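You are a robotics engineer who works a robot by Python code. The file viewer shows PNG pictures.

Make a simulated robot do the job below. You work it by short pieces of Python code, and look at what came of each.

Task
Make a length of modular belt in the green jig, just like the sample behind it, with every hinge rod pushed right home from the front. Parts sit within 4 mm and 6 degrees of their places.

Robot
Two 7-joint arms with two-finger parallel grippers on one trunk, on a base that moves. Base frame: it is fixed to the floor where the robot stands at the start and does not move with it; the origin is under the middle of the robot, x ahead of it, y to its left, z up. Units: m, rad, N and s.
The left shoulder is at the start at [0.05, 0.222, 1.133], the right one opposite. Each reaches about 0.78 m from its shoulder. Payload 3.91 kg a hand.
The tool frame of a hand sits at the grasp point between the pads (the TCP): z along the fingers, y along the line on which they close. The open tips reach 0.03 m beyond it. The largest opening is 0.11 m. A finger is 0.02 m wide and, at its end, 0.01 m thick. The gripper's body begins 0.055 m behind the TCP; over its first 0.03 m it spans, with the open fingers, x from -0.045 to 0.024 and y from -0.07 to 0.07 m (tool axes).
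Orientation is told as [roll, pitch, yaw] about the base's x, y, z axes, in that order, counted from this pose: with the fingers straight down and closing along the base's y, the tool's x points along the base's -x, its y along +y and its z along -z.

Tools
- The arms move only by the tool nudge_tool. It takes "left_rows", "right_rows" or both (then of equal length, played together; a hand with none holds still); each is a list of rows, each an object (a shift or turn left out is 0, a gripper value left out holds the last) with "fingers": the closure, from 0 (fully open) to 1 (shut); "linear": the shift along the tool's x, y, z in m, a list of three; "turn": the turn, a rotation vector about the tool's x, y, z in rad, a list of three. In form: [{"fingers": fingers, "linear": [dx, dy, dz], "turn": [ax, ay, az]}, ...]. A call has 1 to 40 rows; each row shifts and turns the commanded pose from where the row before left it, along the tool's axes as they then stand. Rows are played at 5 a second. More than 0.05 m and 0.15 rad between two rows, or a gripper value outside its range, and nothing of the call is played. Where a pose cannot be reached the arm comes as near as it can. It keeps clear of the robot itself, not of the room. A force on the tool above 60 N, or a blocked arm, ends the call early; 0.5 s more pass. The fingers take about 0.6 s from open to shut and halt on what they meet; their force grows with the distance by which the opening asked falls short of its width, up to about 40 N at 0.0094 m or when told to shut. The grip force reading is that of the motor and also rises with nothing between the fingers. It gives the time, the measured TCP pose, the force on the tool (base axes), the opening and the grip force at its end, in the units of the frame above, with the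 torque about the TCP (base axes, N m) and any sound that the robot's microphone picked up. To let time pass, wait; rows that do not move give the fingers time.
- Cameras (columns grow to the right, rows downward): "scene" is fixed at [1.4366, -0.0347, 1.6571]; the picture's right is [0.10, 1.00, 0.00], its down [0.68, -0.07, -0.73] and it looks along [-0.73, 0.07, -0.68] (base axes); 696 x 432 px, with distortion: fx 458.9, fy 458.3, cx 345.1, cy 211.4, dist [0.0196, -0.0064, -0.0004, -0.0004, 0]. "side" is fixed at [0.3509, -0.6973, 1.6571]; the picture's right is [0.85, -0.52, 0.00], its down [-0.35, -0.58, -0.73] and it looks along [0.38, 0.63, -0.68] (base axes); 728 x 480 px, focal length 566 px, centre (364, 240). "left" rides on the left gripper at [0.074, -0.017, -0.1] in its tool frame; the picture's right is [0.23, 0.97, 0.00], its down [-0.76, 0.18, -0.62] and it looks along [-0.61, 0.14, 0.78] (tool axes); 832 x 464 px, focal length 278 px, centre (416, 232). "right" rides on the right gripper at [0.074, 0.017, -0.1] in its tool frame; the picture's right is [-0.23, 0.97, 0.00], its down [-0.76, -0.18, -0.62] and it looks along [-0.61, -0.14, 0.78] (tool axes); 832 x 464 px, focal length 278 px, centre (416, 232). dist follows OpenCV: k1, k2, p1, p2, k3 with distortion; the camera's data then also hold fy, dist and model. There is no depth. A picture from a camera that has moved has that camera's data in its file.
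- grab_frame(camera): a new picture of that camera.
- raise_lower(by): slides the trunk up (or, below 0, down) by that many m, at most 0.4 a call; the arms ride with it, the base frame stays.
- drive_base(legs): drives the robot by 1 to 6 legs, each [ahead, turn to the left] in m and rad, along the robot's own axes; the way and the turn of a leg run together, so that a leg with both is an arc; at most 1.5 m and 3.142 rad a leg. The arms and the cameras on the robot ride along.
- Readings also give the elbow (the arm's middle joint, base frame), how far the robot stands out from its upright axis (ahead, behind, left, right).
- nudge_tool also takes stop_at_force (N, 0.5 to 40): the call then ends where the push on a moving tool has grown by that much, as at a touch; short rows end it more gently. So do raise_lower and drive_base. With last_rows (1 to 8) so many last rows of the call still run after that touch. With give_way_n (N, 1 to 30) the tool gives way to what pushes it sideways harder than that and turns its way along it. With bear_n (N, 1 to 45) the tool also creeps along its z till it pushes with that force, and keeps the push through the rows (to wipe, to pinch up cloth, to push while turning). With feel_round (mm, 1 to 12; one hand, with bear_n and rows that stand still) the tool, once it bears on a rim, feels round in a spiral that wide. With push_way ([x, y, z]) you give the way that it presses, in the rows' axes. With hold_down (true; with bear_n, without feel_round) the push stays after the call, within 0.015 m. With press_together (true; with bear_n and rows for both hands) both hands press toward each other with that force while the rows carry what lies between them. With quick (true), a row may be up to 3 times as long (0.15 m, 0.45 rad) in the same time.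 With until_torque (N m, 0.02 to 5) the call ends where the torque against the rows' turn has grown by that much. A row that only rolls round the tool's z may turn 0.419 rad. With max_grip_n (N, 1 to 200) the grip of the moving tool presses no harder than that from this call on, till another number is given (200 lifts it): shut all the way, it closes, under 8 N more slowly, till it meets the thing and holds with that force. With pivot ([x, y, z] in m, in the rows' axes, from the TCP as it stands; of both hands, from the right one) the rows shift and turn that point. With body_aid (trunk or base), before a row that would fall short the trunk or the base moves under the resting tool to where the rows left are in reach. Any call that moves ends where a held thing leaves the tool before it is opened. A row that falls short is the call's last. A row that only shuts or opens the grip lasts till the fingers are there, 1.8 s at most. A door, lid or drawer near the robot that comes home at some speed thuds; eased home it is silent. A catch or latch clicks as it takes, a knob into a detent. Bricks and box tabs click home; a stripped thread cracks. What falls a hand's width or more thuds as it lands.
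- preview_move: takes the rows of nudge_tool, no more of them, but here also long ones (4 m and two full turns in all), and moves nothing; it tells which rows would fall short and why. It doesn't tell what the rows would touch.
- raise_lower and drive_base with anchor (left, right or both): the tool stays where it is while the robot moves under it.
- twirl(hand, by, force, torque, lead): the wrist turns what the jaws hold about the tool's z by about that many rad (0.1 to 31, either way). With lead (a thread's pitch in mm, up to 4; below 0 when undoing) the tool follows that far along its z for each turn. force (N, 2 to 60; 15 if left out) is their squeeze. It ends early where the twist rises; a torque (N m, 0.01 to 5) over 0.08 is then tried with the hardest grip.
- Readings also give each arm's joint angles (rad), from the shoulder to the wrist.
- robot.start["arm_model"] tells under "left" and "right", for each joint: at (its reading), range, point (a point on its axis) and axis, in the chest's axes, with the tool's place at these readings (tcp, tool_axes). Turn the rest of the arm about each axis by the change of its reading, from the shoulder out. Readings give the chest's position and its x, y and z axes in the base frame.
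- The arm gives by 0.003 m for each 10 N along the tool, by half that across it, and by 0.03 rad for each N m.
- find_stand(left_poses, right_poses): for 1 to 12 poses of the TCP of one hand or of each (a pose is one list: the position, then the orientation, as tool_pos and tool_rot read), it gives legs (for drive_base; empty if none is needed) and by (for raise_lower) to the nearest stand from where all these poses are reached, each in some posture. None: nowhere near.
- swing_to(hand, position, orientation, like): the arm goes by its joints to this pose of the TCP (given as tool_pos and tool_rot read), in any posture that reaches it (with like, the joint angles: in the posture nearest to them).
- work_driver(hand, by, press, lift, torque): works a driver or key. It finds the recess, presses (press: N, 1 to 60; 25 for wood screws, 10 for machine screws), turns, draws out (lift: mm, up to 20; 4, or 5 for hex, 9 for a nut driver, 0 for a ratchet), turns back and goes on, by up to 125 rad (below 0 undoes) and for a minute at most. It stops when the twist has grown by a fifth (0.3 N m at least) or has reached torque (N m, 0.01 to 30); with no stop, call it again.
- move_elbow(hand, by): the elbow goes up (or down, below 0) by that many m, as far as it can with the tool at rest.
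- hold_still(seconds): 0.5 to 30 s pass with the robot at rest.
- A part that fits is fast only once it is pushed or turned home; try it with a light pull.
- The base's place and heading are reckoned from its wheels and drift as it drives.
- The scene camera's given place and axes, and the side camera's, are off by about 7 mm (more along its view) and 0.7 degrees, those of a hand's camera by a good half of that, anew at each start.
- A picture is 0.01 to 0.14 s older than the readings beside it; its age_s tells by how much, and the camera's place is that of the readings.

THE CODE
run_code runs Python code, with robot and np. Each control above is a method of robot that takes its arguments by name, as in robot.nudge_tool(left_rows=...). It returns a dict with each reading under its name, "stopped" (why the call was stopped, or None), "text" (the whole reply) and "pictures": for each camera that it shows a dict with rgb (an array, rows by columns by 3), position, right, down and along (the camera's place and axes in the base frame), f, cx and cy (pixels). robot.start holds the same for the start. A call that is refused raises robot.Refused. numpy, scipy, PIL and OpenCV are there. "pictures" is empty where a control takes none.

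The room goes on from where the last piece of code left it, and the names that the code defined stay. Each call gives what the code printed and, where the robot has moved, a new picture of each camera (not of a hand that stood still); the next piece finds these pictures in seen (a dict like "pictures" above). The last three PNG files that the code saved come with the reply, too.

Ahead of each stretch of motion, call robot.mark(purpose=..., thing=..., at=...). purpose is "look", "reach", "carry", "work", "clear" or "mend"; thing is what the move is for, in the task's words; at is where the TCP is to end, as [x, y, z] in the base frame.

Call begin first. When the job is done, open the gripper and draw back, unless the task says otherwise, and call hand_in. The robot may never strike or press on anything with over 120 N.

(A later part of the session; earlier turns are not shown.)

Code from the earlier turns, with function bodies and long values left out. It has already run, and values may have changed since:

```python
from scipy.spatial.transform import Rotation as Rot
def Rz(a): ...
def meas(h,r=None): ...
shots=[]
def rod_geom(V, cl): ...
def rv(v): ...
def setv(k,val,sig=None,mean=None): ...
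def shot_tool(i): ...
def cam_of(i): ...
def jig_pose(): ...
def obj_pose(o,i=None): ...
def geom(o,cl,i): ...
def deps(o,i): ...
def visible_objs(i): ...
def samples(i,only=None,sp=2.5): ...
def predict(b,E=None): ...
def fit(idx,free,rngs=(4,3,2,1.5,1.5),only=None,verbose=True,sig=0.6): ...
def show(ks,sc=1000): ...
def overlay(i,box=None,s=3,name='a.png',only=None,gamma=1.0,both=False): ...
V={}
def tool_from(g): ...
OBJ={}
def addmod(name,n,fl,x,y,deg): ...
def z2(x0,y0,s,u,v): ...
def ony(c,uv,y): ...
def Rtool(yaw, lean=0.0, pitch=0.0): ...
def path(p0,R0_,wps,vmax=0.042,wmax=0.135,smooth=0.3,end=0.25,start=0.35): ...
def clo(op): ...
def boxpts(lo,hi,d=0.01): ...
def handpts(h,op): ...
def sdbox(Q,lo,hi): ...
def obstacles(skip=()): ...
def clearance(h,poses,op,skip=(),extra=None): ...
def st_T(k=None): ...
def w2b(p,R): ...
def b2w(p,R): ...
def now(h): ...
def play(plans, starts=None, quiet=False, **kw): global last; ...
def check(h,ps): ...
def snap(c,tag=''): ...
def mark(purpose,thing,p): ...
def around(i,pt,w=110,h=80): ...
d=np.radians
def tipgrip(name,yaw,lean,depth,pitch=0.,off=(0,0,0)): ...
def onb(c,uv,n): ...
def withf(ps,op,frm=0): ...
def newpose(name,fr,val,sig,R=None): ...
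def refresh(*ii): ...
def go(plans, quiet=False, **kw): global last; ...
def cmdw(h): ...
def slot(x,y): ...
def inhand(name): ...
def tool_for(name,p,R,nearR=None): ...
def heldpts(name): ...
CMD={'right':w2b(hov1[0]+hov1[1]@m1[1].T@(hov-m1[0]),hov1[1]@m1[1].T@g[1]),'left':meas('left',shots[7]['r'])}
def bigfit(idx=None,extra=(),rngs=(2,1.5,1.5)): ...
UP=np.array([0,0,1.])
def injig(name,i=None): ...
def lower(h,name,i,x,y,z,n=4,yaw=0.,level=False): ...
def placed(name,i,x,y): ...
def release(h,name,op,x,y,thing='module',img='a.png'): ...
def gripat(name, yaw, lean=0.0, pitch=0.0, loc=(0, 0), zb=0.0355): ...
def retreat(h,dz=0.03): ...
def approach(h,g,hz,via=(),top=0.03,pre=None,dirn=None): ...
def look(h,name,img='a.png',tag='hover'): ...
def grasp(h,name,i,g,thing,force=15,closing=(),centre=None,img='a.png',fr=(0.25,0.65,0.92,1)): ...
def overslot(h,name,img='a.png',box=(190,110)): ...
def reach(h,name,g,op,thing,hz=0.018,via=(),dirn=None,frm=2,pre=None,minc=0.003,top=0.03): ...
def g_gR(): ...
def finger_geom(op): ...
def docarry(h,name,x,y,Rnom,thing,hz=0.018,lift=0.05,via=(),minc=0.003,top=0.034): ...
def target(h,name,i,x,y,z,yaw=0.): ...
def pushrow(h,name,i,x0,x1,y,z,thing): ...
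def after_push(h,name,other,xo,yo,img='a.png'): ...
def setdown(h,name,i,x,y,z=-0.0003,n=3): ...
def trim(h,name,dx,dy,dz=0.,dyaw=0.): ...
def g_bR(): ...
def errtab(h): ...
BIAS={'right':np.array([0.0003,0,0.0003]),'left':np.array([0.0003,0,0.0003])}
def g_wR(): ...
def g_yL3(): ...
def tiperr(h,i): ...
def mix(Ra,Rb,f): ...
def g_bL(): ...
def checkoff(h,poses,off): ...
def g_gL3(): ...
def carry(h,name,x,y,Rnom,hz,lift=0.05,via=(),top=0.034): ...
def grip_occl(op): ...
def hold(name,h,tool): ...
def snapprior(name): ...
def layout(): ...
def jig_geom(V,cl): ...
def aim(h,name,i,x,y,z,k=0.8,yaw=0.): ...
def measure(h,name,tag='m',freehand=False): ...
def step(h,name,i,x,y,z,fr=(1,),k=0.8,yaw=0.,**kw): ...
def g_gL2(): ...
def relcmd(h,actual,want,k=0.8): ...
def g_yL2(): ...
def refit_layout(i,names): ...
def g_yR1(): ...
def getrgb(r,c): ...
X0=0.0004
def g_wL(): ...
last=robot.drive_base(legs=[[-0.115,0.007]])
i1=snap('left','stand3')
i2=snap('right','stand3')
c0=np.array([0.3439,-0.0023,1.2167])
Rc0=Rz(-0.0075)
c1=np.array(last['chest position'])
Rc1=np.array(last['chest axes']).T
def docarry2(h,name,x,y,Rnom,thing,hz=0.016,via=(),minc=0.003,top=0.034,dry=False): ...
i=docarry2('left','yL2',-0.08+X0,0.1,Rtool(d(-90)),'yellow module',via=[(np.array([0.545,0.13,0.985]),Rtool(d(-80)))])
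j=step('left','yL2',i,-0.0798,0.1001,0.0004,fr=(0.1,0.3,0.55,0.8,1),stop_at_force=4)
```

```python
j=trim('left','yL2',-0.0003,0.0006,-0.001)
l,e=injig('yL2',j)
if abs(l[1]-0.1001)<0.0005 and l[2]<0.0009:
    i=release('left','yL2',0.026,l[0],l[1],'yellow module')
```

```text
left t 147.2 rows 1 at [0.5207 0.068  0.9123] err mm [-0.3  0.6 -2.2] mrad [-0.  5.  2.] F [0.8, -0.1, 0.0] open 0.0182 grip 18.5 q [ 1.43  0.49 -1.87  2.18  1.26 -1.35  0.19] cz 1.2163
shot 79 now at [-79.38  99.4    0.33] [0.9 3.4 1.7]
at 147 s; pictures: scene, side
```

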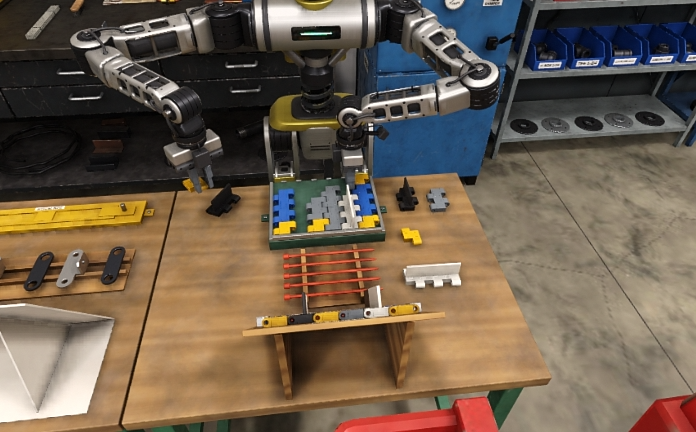

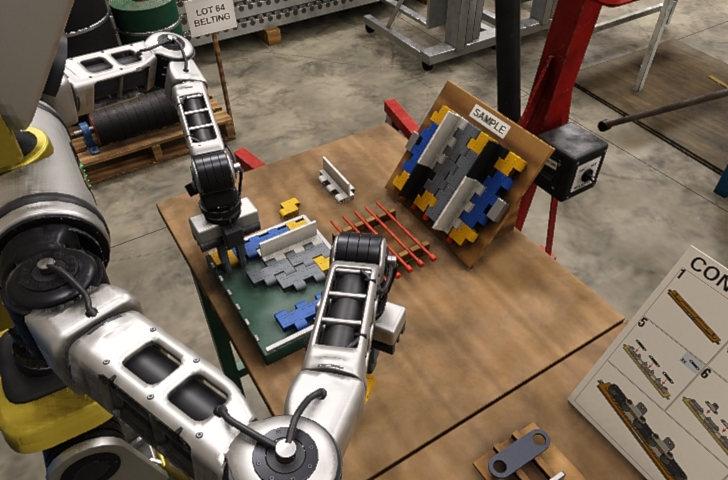

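```python
j=trim('left','yL2',0.0,0.0007,0.0)
l,e=injig('yL2',j)
if abs(l[1]-0.1001)<0.0006 and l[2]<0.0009:
    i=release('left','yL2',0.026,l[0],l[1],'yellow module')
```

```text
left t 147.7 rows 1 at [0.5194 0.0673 0.9142] err mm [-1.6 -0.8 -0.3] mrad [-2.  3.  2.] F [0.3, 0.0, 0.2] open 0.0182 grip 18.4 q [ 1.43  0.5  -1.87  2.18  1.26 -1.35  0.19] cz 1.2162
shot 80 now at [-80.24 100.48   0.35] [-0.2  2.4  1.9]
left t 148.3 rows 1 at [0.5193 0.0674 0.9142] err mm [-1.7 -0.7 -0.3] mrad [-2.  5.  2.] F [0.7, -0.1, -0.2] open 0.026 grip 0.0 q [ 1.43  0.5  -1.87  2.18  1.26 -1.35  0.19] cz 1.2162
yL2 lies at [-80.26 100.43   3.3 ] fit (157, np.float64(0.148774527013291))
at 148 s; pictures: scene, left, side, a.png
```

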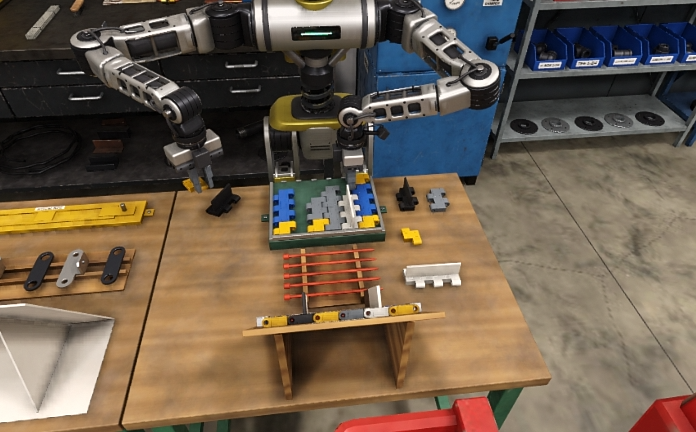

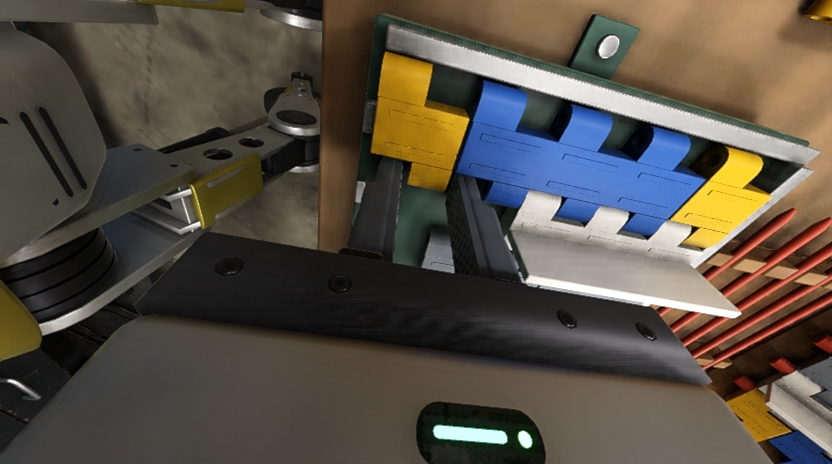

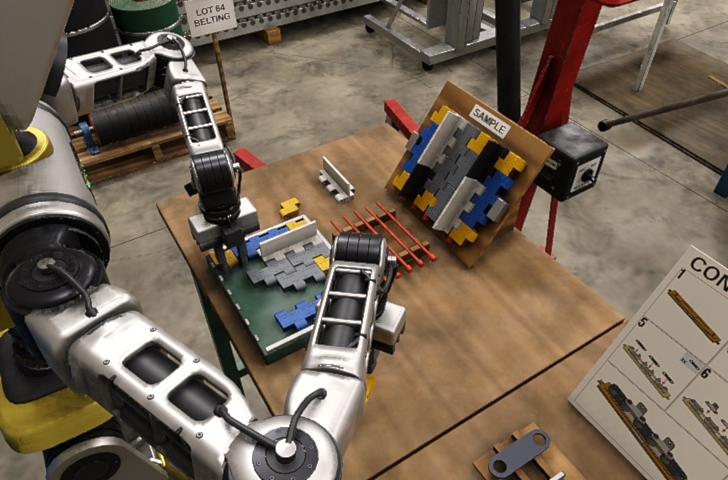

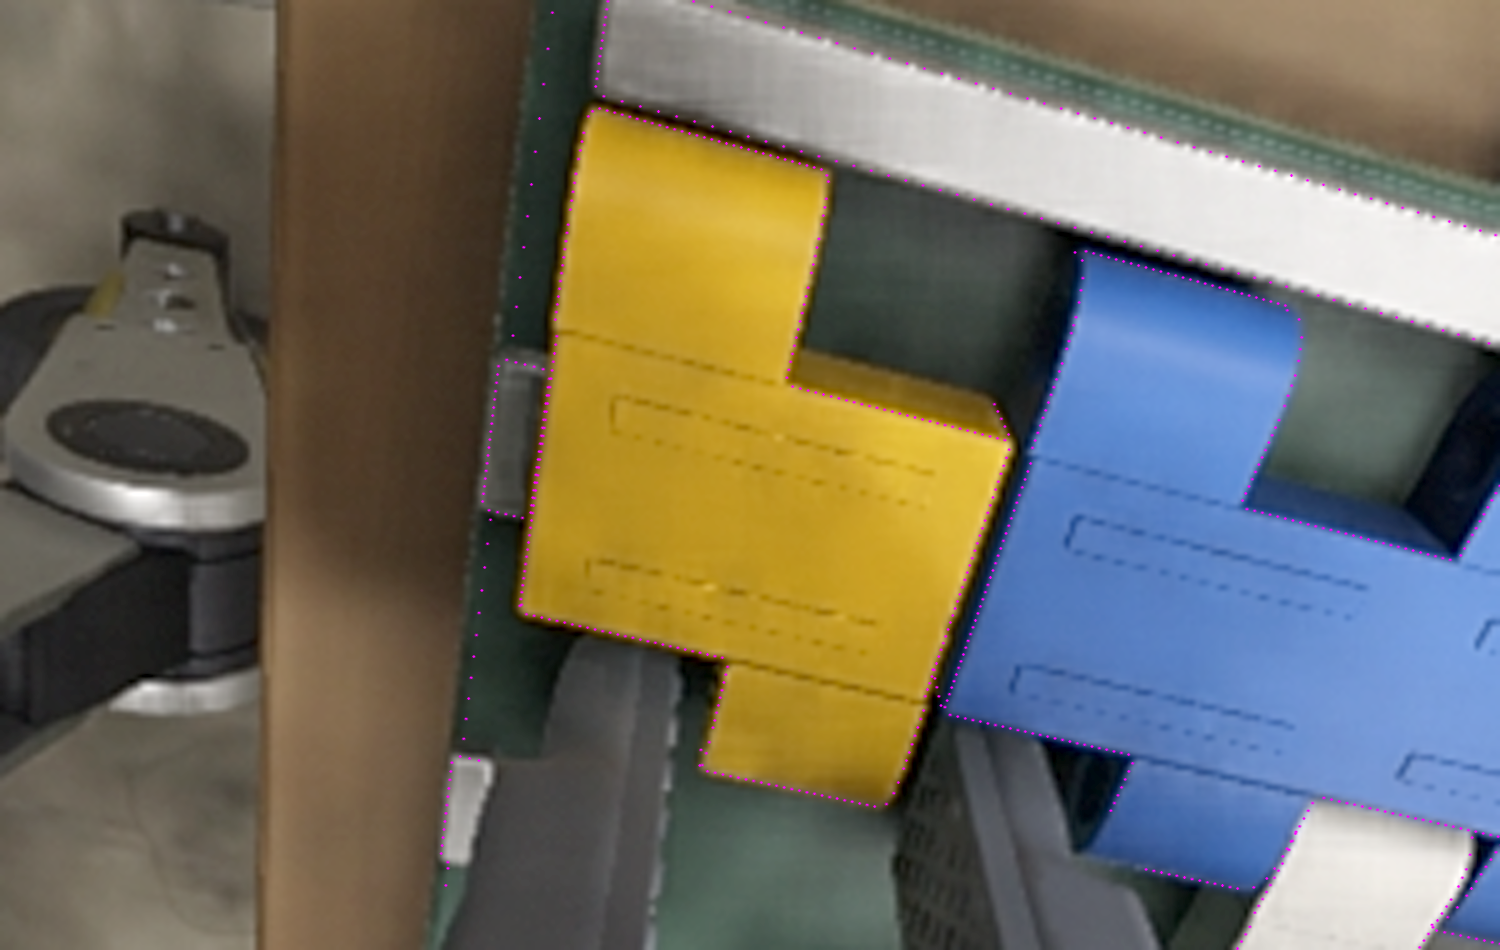

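```python
def g_yL1(): return gripat('yL1',V['yL1_0'][2]-np.pi/2,loc=(0.01,-0.025),zb=0.035)
g=g_yL1(); print(g[0])
pc,Rc_=cmdw('left')
iL=reach('left','yL1',g,0.028,'yellow module',pre=retreat('left',0.045),via=[(np.array([0.56,0.125,0.985]),Rtool(d(-65))),(np.array([0.67,0.195,0.97]),Rtool(d(-15)))],frm=3)
import shutil; shutil.copy('a.png','b.png')
i=docarry2('right','yR1',-0.0799,-0.1002,Rtool(d(90)),'yellow module',via=[(np.array([0.52,-0.13,0.985]),Rtool(d(82)))])
```

```text
[0.7184 0.209  0.8839]
18 way [('fingers', 0.0098, 'yL1', 14), ('body', 0.0712, 'jig', 14)] at grip [('fingers', 0.0018, 'yL1', 0), ('body', 0.0552, 'jig', 0)] every row is in reach
left t 152.8 rows 18 at [0.7163 0.209  0.9011] err mm [-2.2  0.  -0.8] mrad [-1. -1. -4.] F [1.3, -0.1, -0.6] open 0.0276 grip 0.1 q [ 1.4   0.71 -1.74  1.51  1.45 -1.28  0.87] cz 1.2198
shot 82 corr [ 0.3 -0.2  0.1 -0.1  0.7  0.2] yL1 moved [ 0.1  -0.03  0.45] fit (137, np.float64(0.18727433681495165))
13 [('fingers', 0.0162, 'bR', 12), ('body', 0.0938, 'bR', 12), ('held', 0.0032, 'bR', 12)] every row is in reach
right t 155.9 rows 13 at [ 0.5028 -0.0808  0.9344] err mm [1.  0.2 1.4] mrad [ 2.  1. -5.] F [-0.2, 0.4, -0.1] open 0.0185 grip 18.4 q [ 1.38  0.56 -1.77  2.28  1.24 -1.45  0.17] cz 1.2181
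shot 83 corr [ 0.3 -0.7 -0.9 -0.3  0.   0.2] slip [-0.  -0.2  0.2 -0.8 -1.4 -1.5] 
  in jig [-79.14 -99.72  16.36] [-4.1 -0.3 -7.1] {'yR1': (119, 0.14), 'yR2': (108, 0.14), 'yR3': (70, 0.09), 'gL2': (11, 0.17), 'gL3': (31, 0.13), 'gR': (108, 0.14), 'bR': (246, 0.15), 'jig': (230, 0.13)}
at 156 s; pictures: scene, right, left, side, b.png, a.png
```

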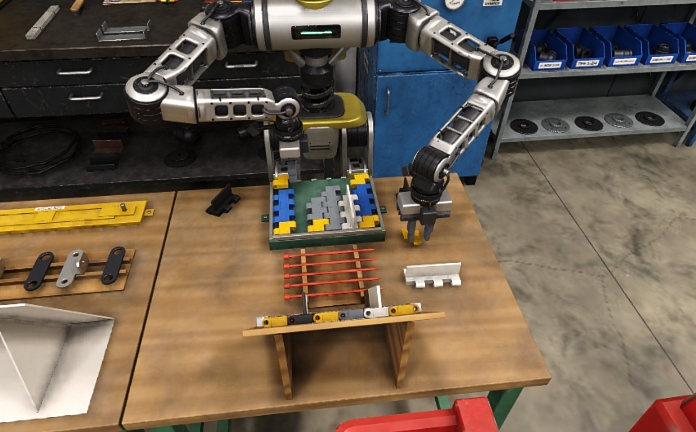

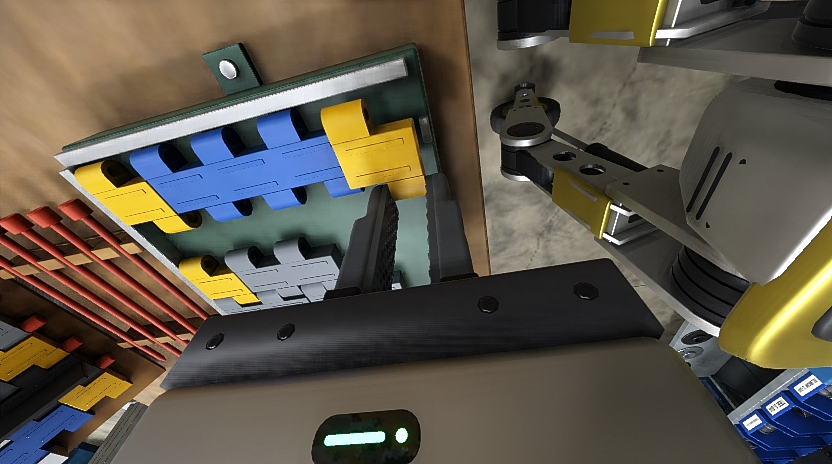

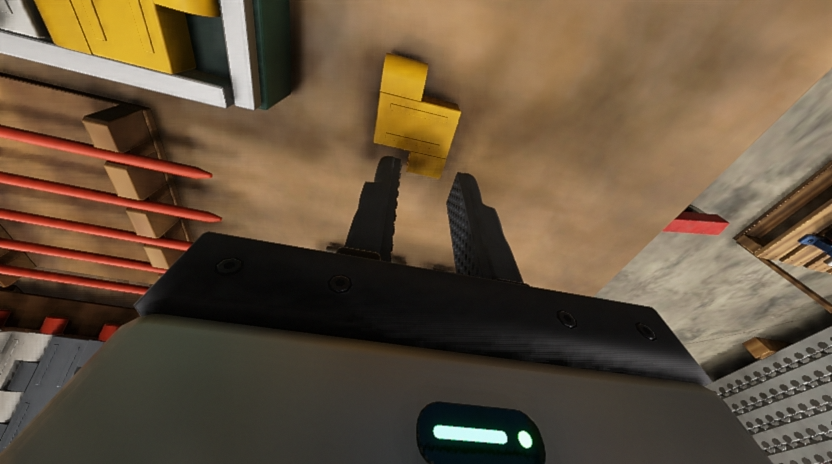

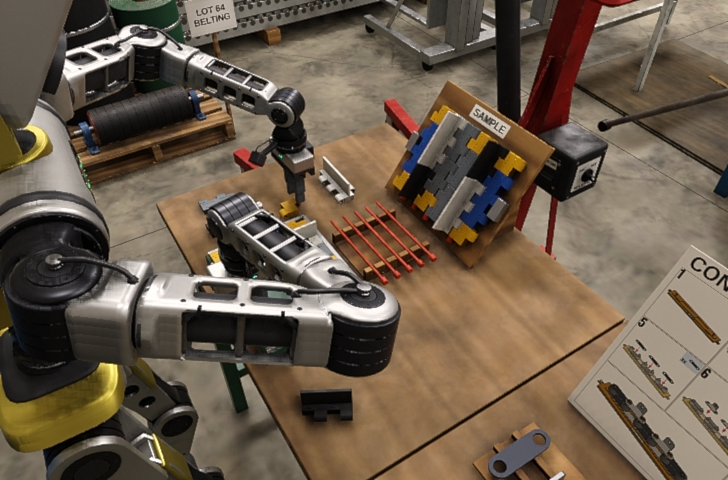

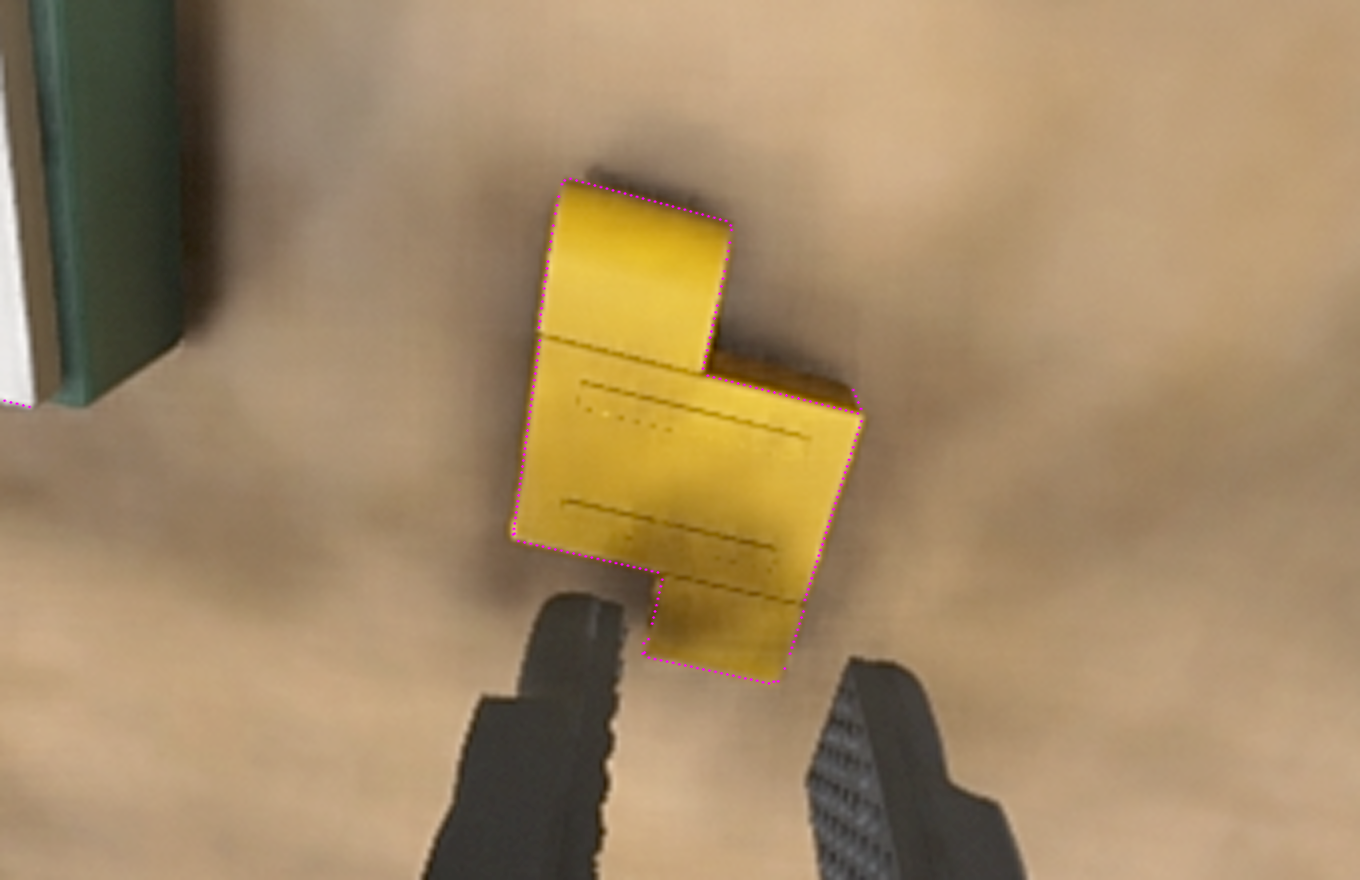

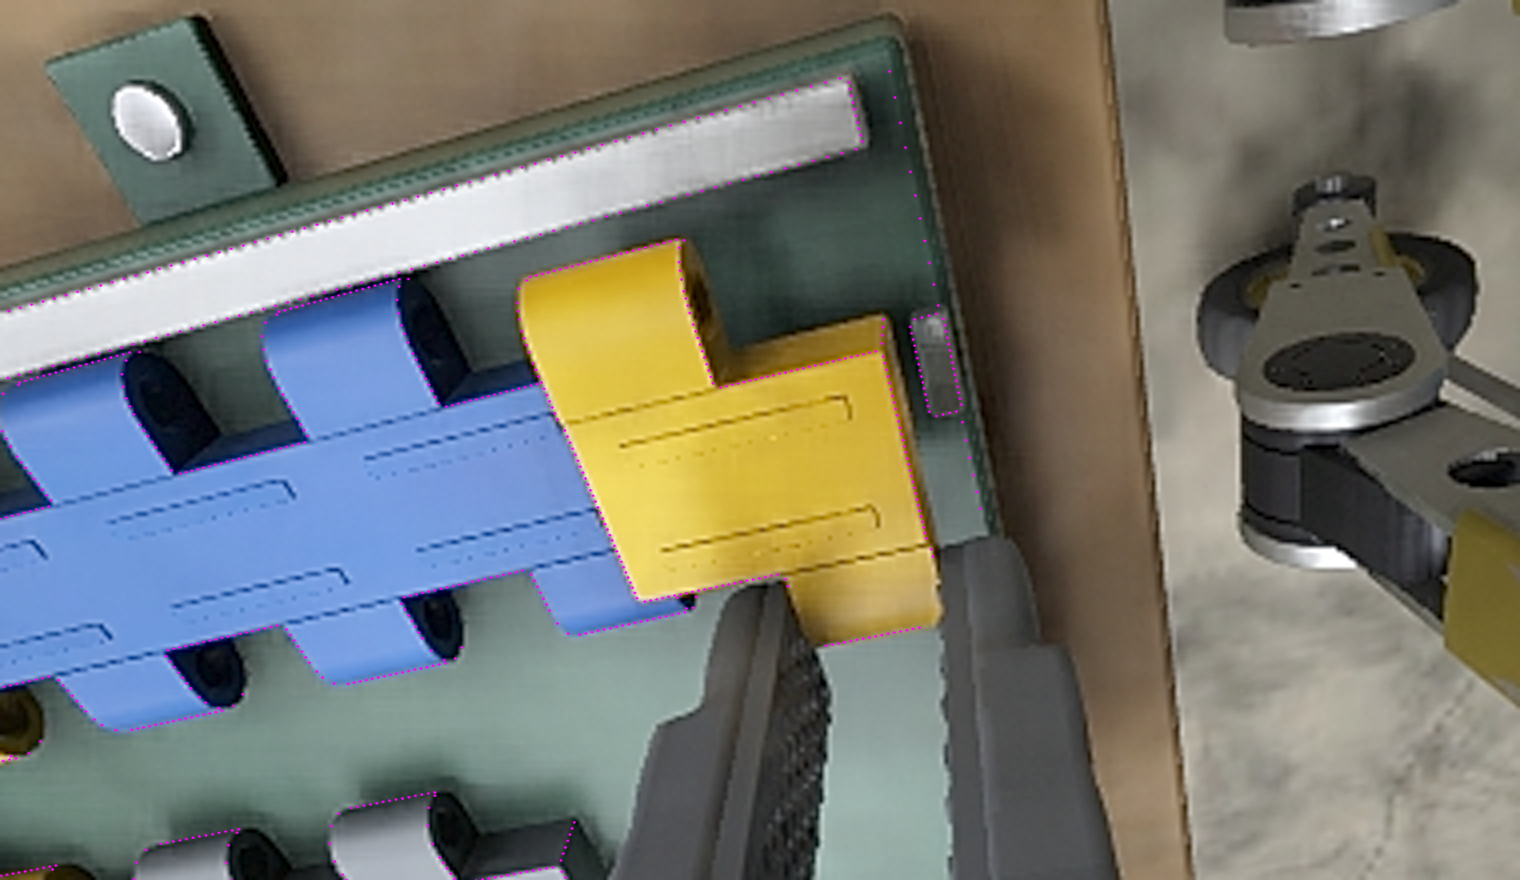

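```python
j=step('right','yR1',i,-0.0797,-0.1002,0.0004,fr=(0.1,0.3,0.55,0.8,1),stop_at_force=4)
print(last['stopped']); overlay(j,around(j,obj_pose(OBJ['yR1'],j)[0],150,95),5,'a.png',gamma=0.7)
l,e=injig('yR1',j)
if abs(l[1]+0.1002)<0.0005 and l[2]<0.001 and abs(l[0]+0.0797)<0.0008:
    i=release('right','yR1',0.026,l[0],l[1],'yellow module')
```

```text
right t 157.2 rows 5 at [ 0.5029 -0.0808  0.9171] err mm [1.7 0.5 0. ] mrad [-2. -2. -4.] F [0.0, -0.1, 0.6] open 0.0185 grip 18.4 q [ 1.35  0.55 -1.8   2.26  1.2  -1.44  0.16] cz 1.2181
shot 84 yR1 at [-79.39 -99.34  -0.11] [ 4.2 -0.6  1.8] tiperr [1.2 1.3 0.2] {'yR1': (119, 0.12), 'yR2': (120, 0.17), 'yR3': (60, 0.08), 'gR': (98, 0.19), 'bR': (290, 0.18), 'jig': (242, 0.18)} 
None
at 157 s; pictures: scene, right, side, a.png
```

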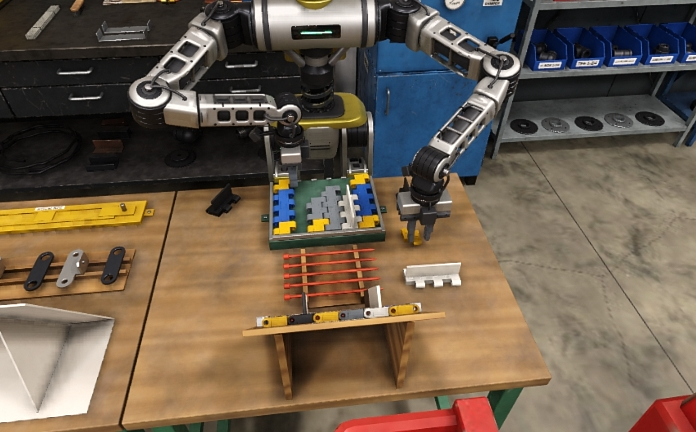

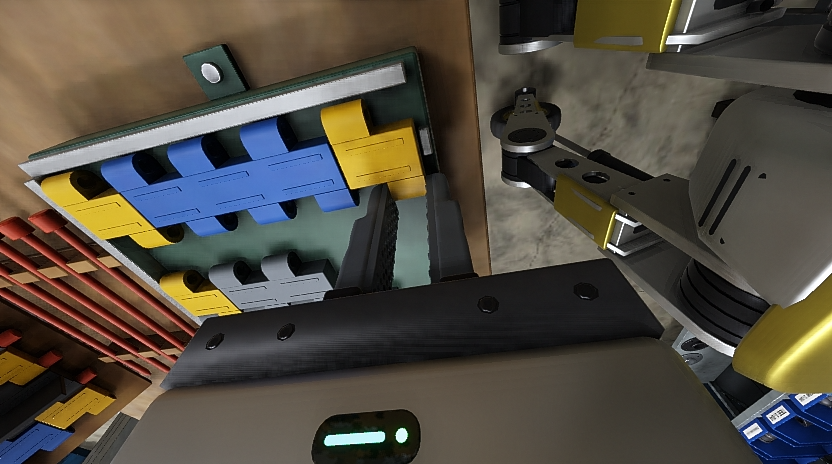

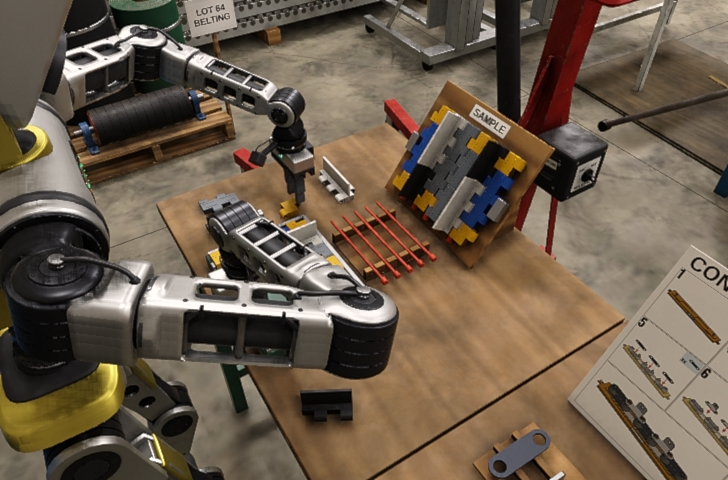

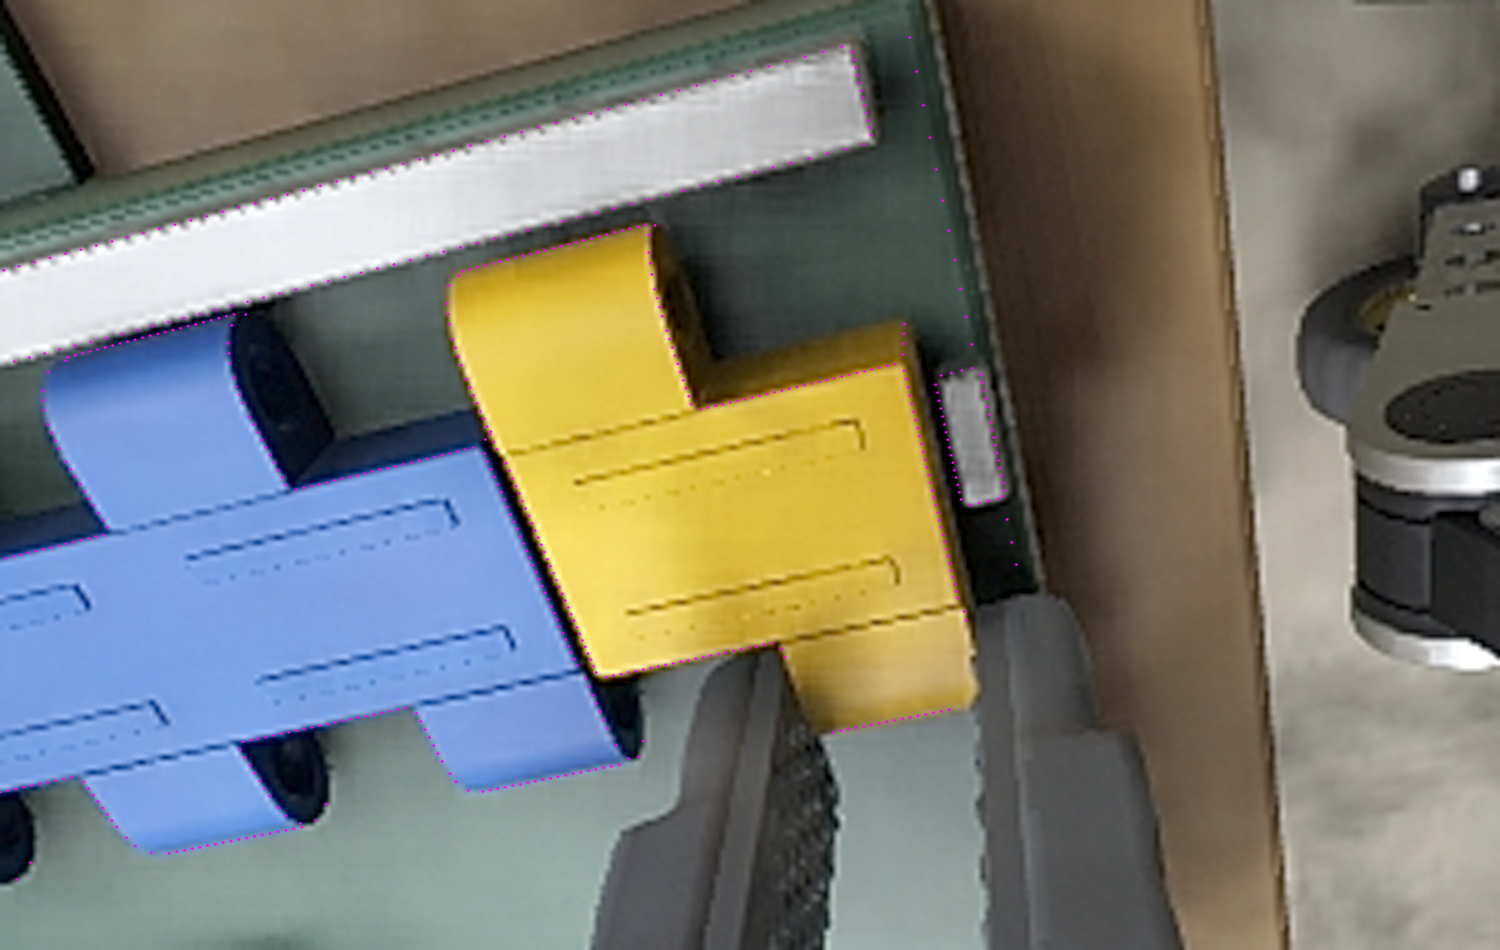

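```python
j=trim('right','yR1',-0.0002,-0.0009,0.0002)
l,e=injig('yR1',j)
if abs(l[1]+0.1002)<0.0006 and l[2]<0.001 and abs(l[0]+0.0797)<0.0008:
    i=release('right','yR1',0.026,l[0],l[1],'yellow module')
```

```text
right t 157.6 rows 1 at [ 0.5015 -0.0796  0.9176] err mm [0.5 2.6 0.3] mrad [-2. -2. -4.] F [0.2, 0.5, -0.8] open 0.0185 grip 18.4 q [ 1.35  0.55 -1.8   2.26  1.2  -1.44  0.16] cz 1.2181
shot 85 now at [ -79.56 -100.28    0.02] [ 4.7 -0.6  1.1]
right t 158.2 rows 1 at [ 0.5014 -0.0796  0.9176] err mm [0.4 2.6 0.3] mrad [-2. -2. -4.] F [0.0, -0.5, 0.1] open 0.0255 grip 0.0 q [ 1.35  0.55 -1.8   2.26  1.2  -1.44  0.16] cz 1.2181
yR1 lies at [ -79.74 -100.4    -2.37] fit (135, np.float64(0.13416836410766134))
at 158 s; pictures: scene, right, side, a.png
```

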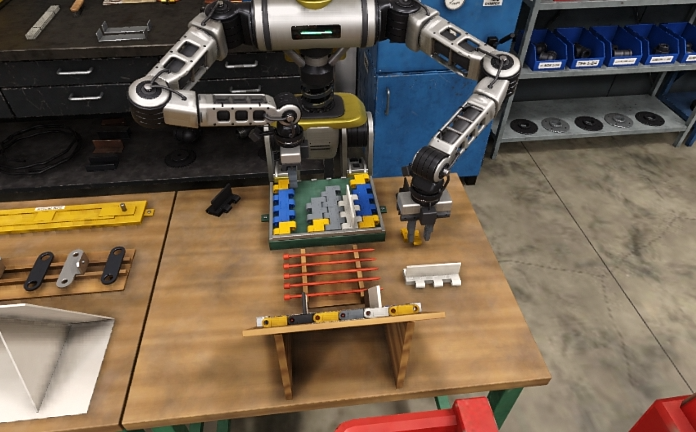

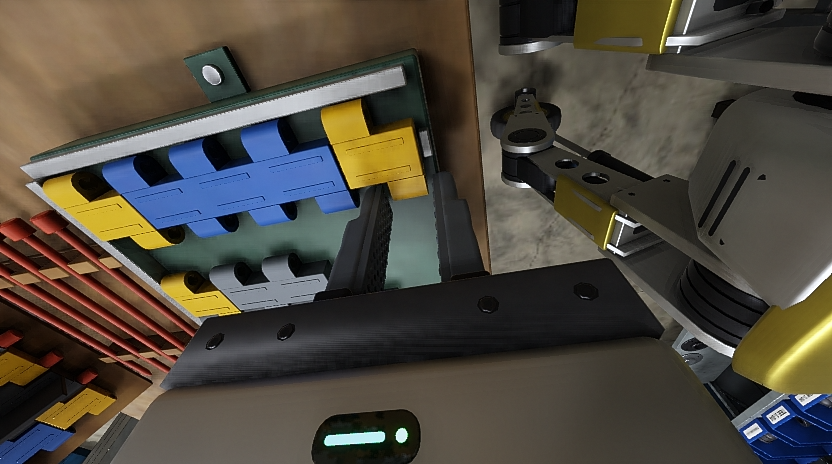

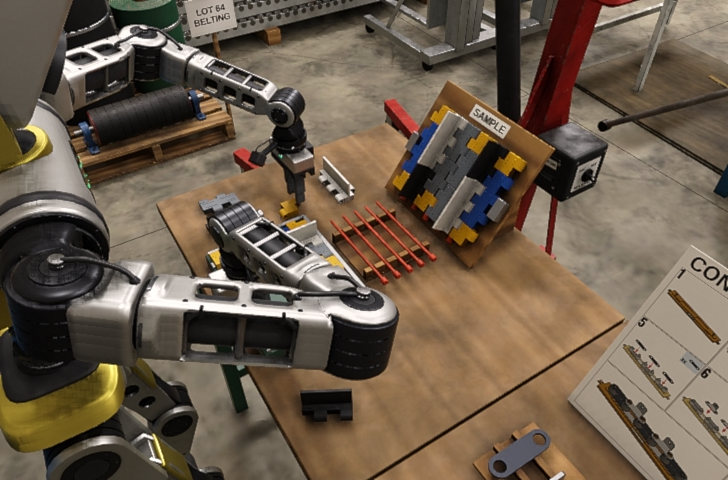

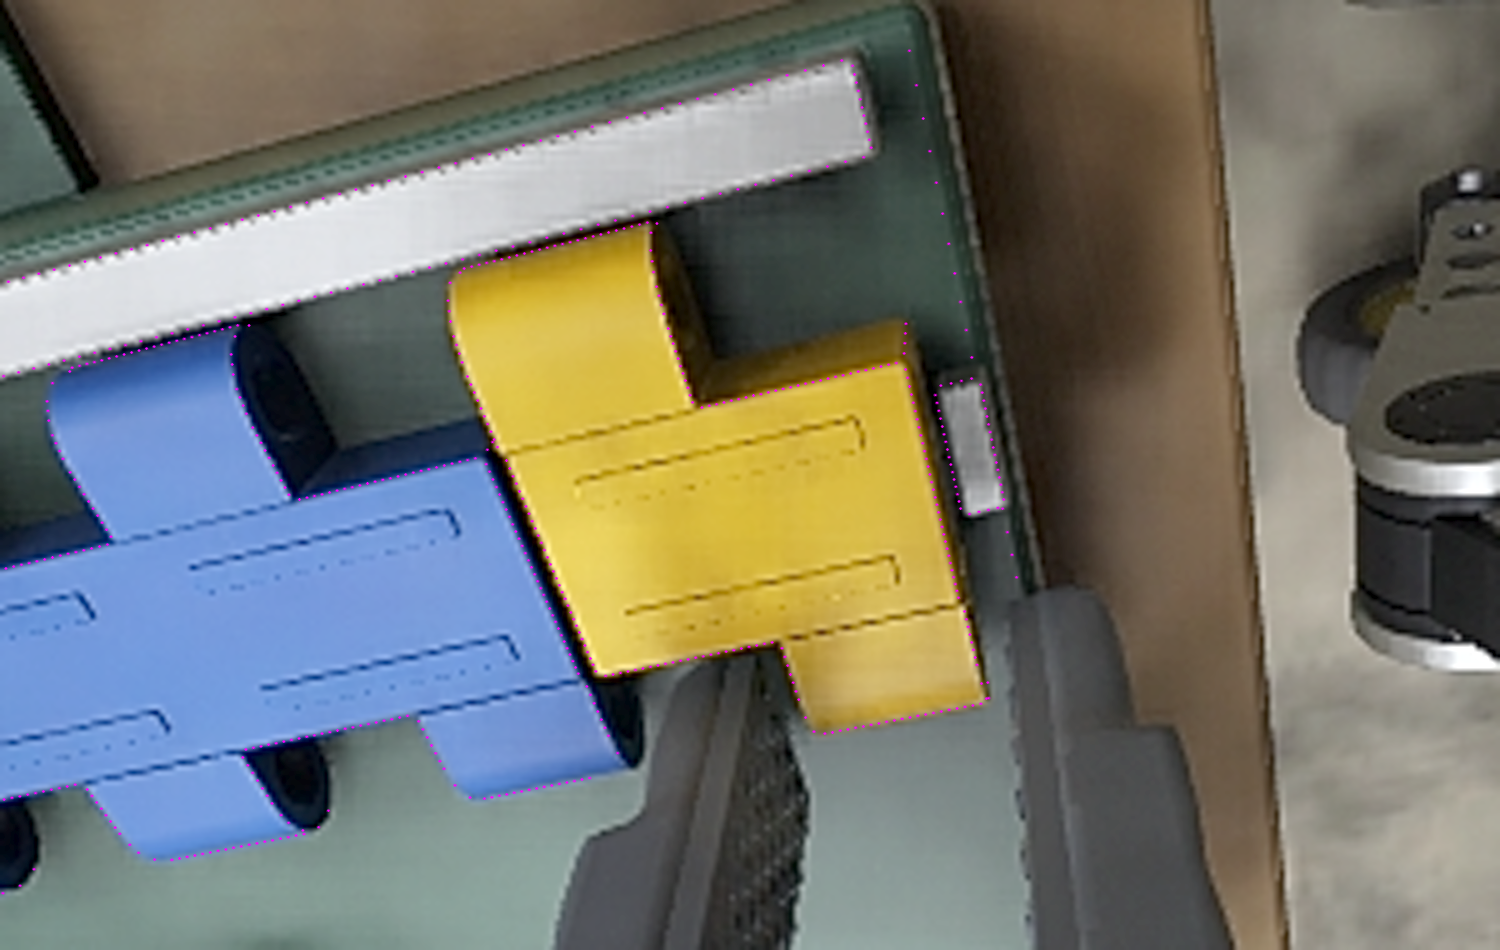

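```python
def g_kR(): return gripat('kR',V['kR_0'][2],loc=(0,0),zb=0.056)
g=g_kR(); print(g[0])
iR=reach('right','kR',g,0.022,'black flight module',hz=0.03,top=0.025,pre=retreat('right',0.045),via=[(np.array([0.515,-0.16,0.985]),Rtool(d(45)))],frm=3)
shutil.copy('a.png','b.png')
iL=look('left','yL1',img=None)
jL=grasp('left','yL1',iL,g_yL1(),'yellow module',force=20,centre=(0.01,-0.02),img='a.png')
```

```text
[ 0.5378 -0.2643  0.9049]
21 way [('fingers', 0.0116, 'kR', 17), ('body', 0.0908, 'kR', 17)] at grip [('fingers', 0.0087, 'kR', 0), ('body', 0.0608, 'kR', 0)] every row is in reach
right t 162.8 rows 21 at [ 0.5396 -0.2637  0.9343] err mm [ 1.8  0.6 -0.6] mrad [ 1. -0. -3.] F [-1.0, 0.2, -0.5] open 0.0213 grip 0.1 q [ 1.31  1.26 -1.66  2.3   1.28 -1.37  1.57] cz 1.2165
shot 87 corr [ 0.3  0.   0.8 -0.9  0.6  1.1] kR moved [-0.03 -0.09  1.07] fit (196, np.float64(0.23973761708476923))
shot 88 corr [ 0.1 -0.1  0.3 -0.1  0.6  0.2] yL1 moved [-0.03 -0.02 -0.15] fit (137, np.float64(0.1514141485096269))
go 17.5 side [ 1.7 -0.4  0. ]
left t 164.5 rows 5 at [0.7184 0.2087 0.8843] err mm [-1.7  0.1 -0.1] mrad [-2.  3. -4.] F [0.4, 0.1, 0.3] open 0.0182 grip 19.5 q [ 1.39  0.68 -1.77  1.47  1.46 -1.24  0.86] cz 1.217
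actual-want [ 0.2 -0.4  0.7] [-0.  4. -3.]
in hand [ 25.9 -10.1  35.7   0.4  -0.1   1. ] was [ 25.6 -10.   35.8] {(89, 'yL1'): (139, np.float64(0.13198602944639423))}
at 165 s; pictures: scene, right, left, side, b.png, a.png
```

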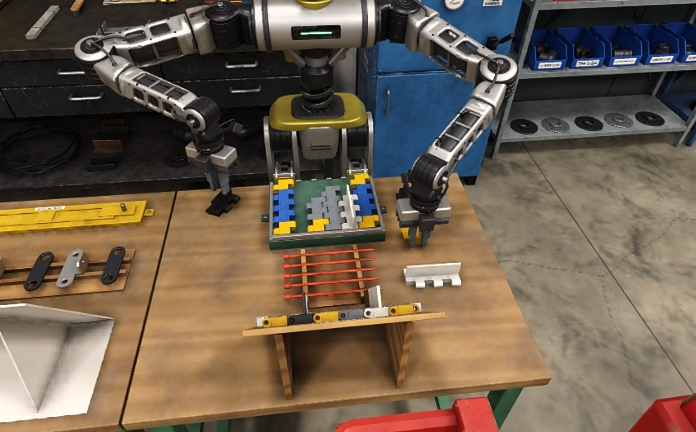

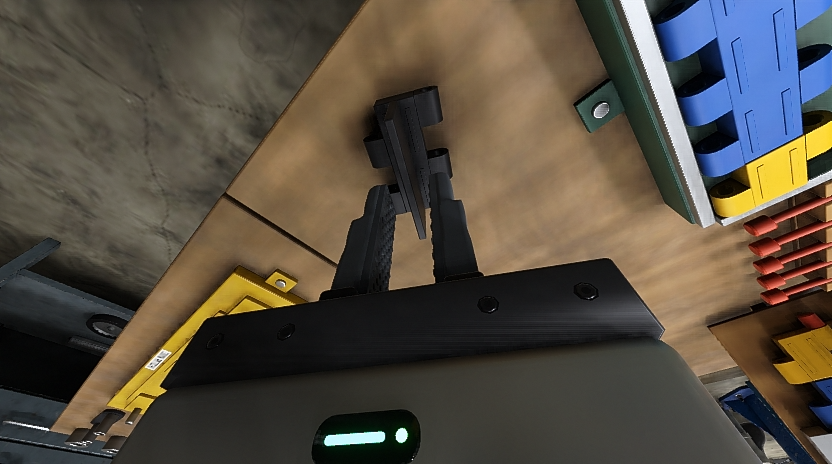

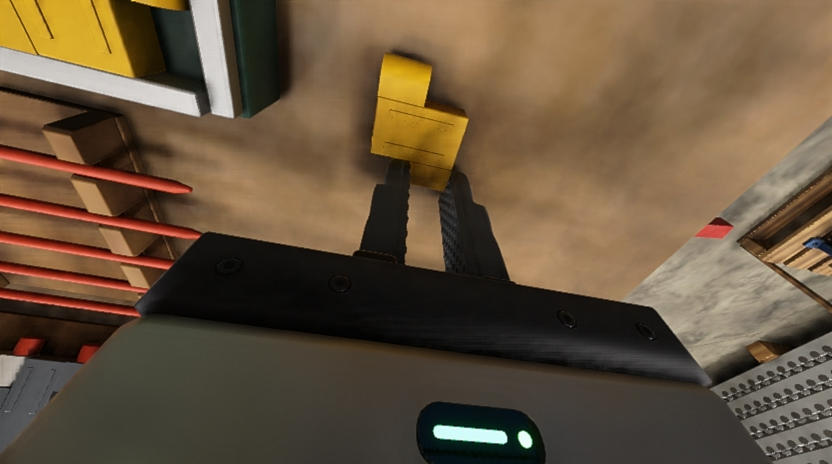

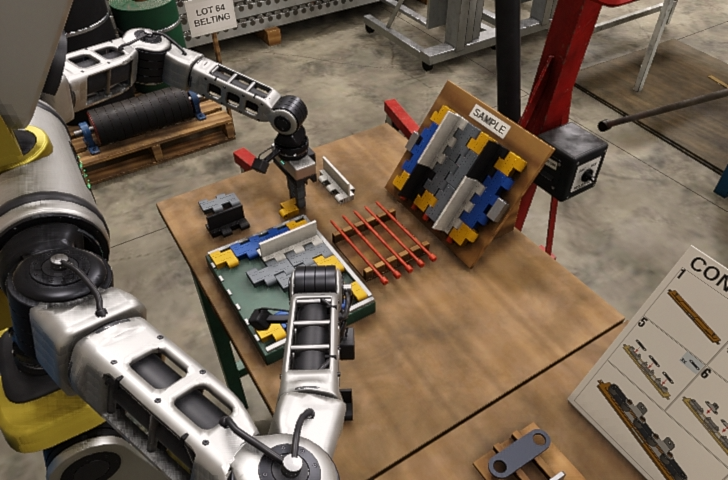

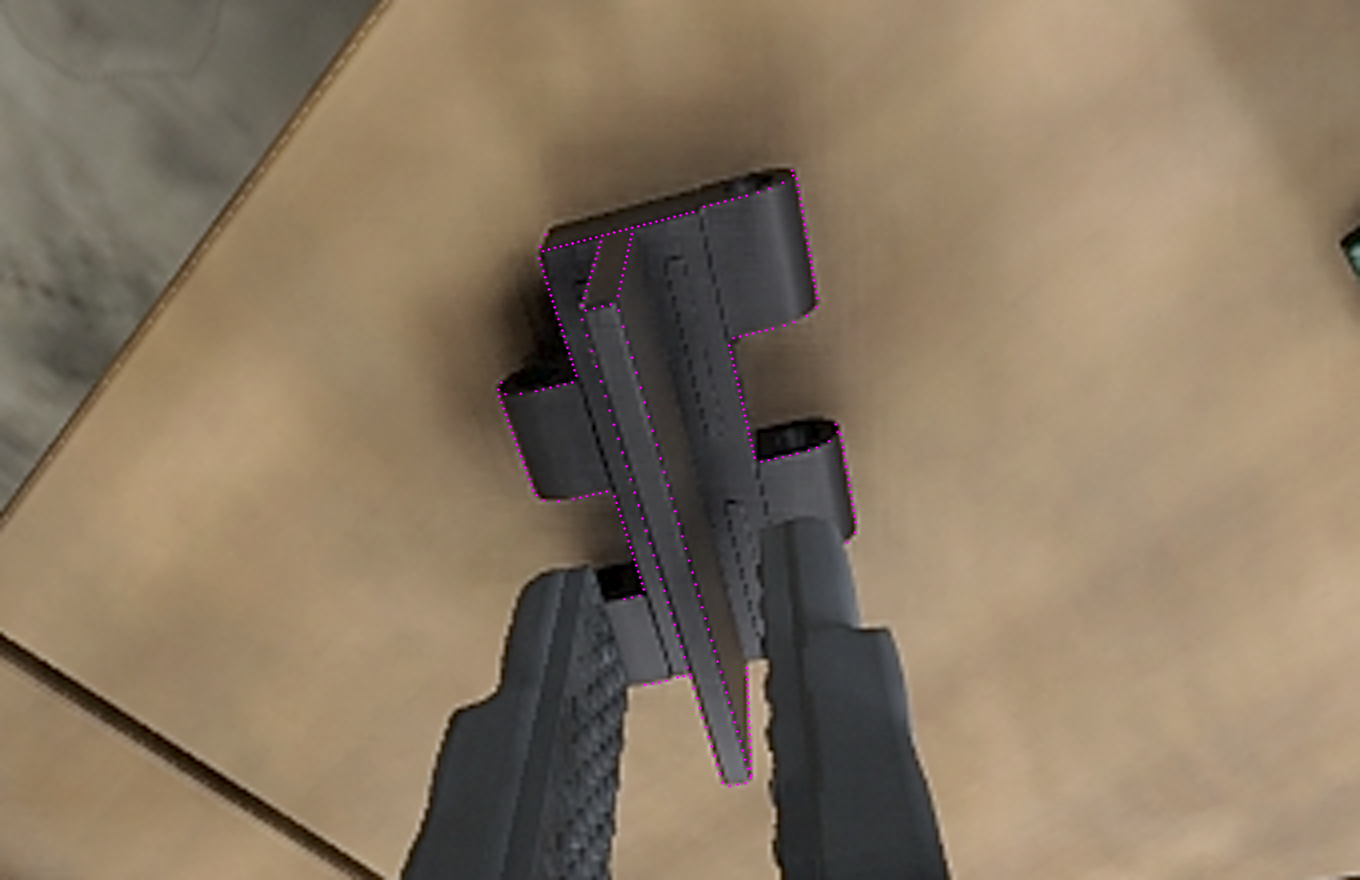

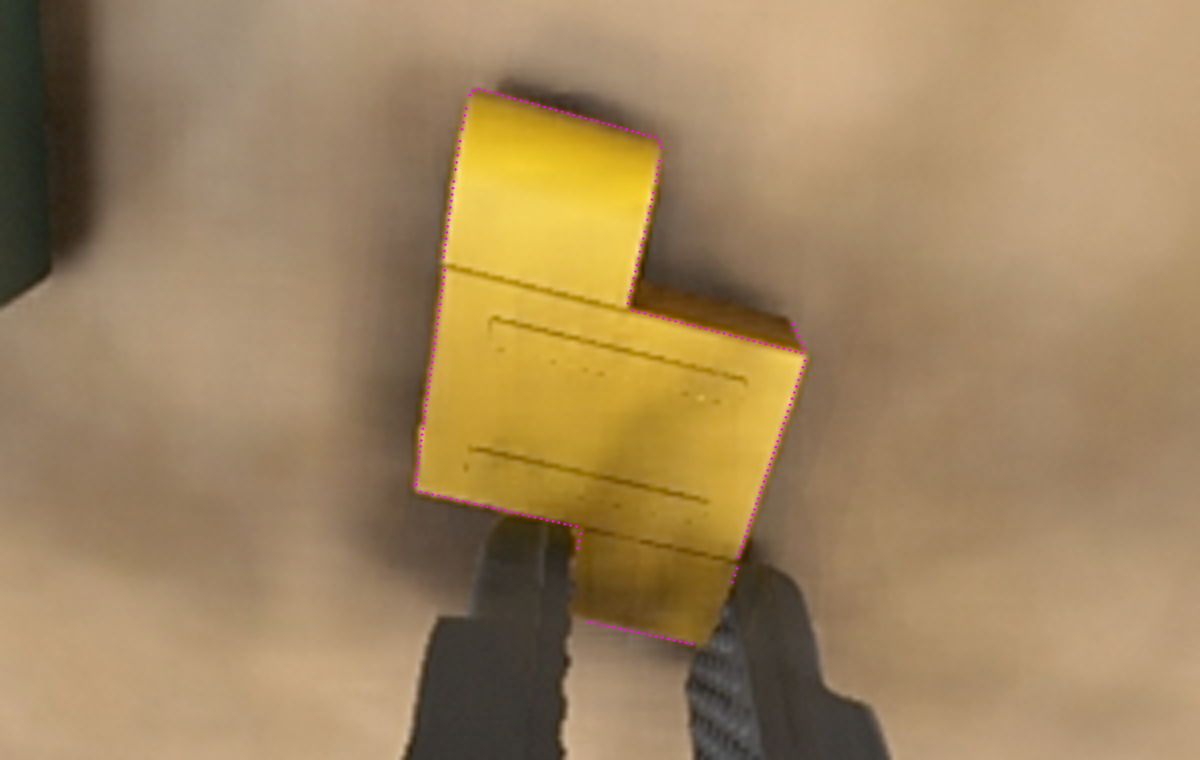

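```python
i=docarry('left','yL1',-0.0801,0.02,Rtool(d(-90)),'yellow module',hz=0.016,lift=0.06,via=[(np.array([0.64,0.15,0.985]),Rtool(d(-35))),(np.array([0.535,0.03,0.985]),Rtool(d(-82)))])
```

```text
18 [('fingers', 0.0097, 'gL2', 16), ('body', 0.07, 'wR', 16), ('held', 0.0039, 'gL2', 16)] every row is in reach
left t 168.4 rows 18 at [ 0.5197 -0.0127  0.9317] err mm [-2.3  0.1  0.1] mrad [2. 3. 0.] F [-0.5, 0.1, -0.2] open 0.0187 grip 19.0 q [ 1.46  0.21 -1.8   2.    1.37 -1.39  0.27] cz 1.2154
shot 90 corr [-1.7  0.3  0.8  0.4 -0.1 -0.5] slip [ 0.1  0.  -0.   1.1  0.1  1. ] 
  in jig [-80.11  19.14  16.95] [0.  3.8 1.3] {'yL1': (142, 0.13), 'yL3': (50, 0.24), 'yR2': (13, 0.23), 'yR3': (83, 0.24), 'gL2': (199, 0.18), 'gL3': (191, 0.29), 'gR': (135, 0.18), 'bL': (148, 0.22), 'bR': (17, 0.23), 'wR': (430, 0.32), 'jig': (173, 0.22)}
at 168 s; pictures: scene, left, side, a.png
```

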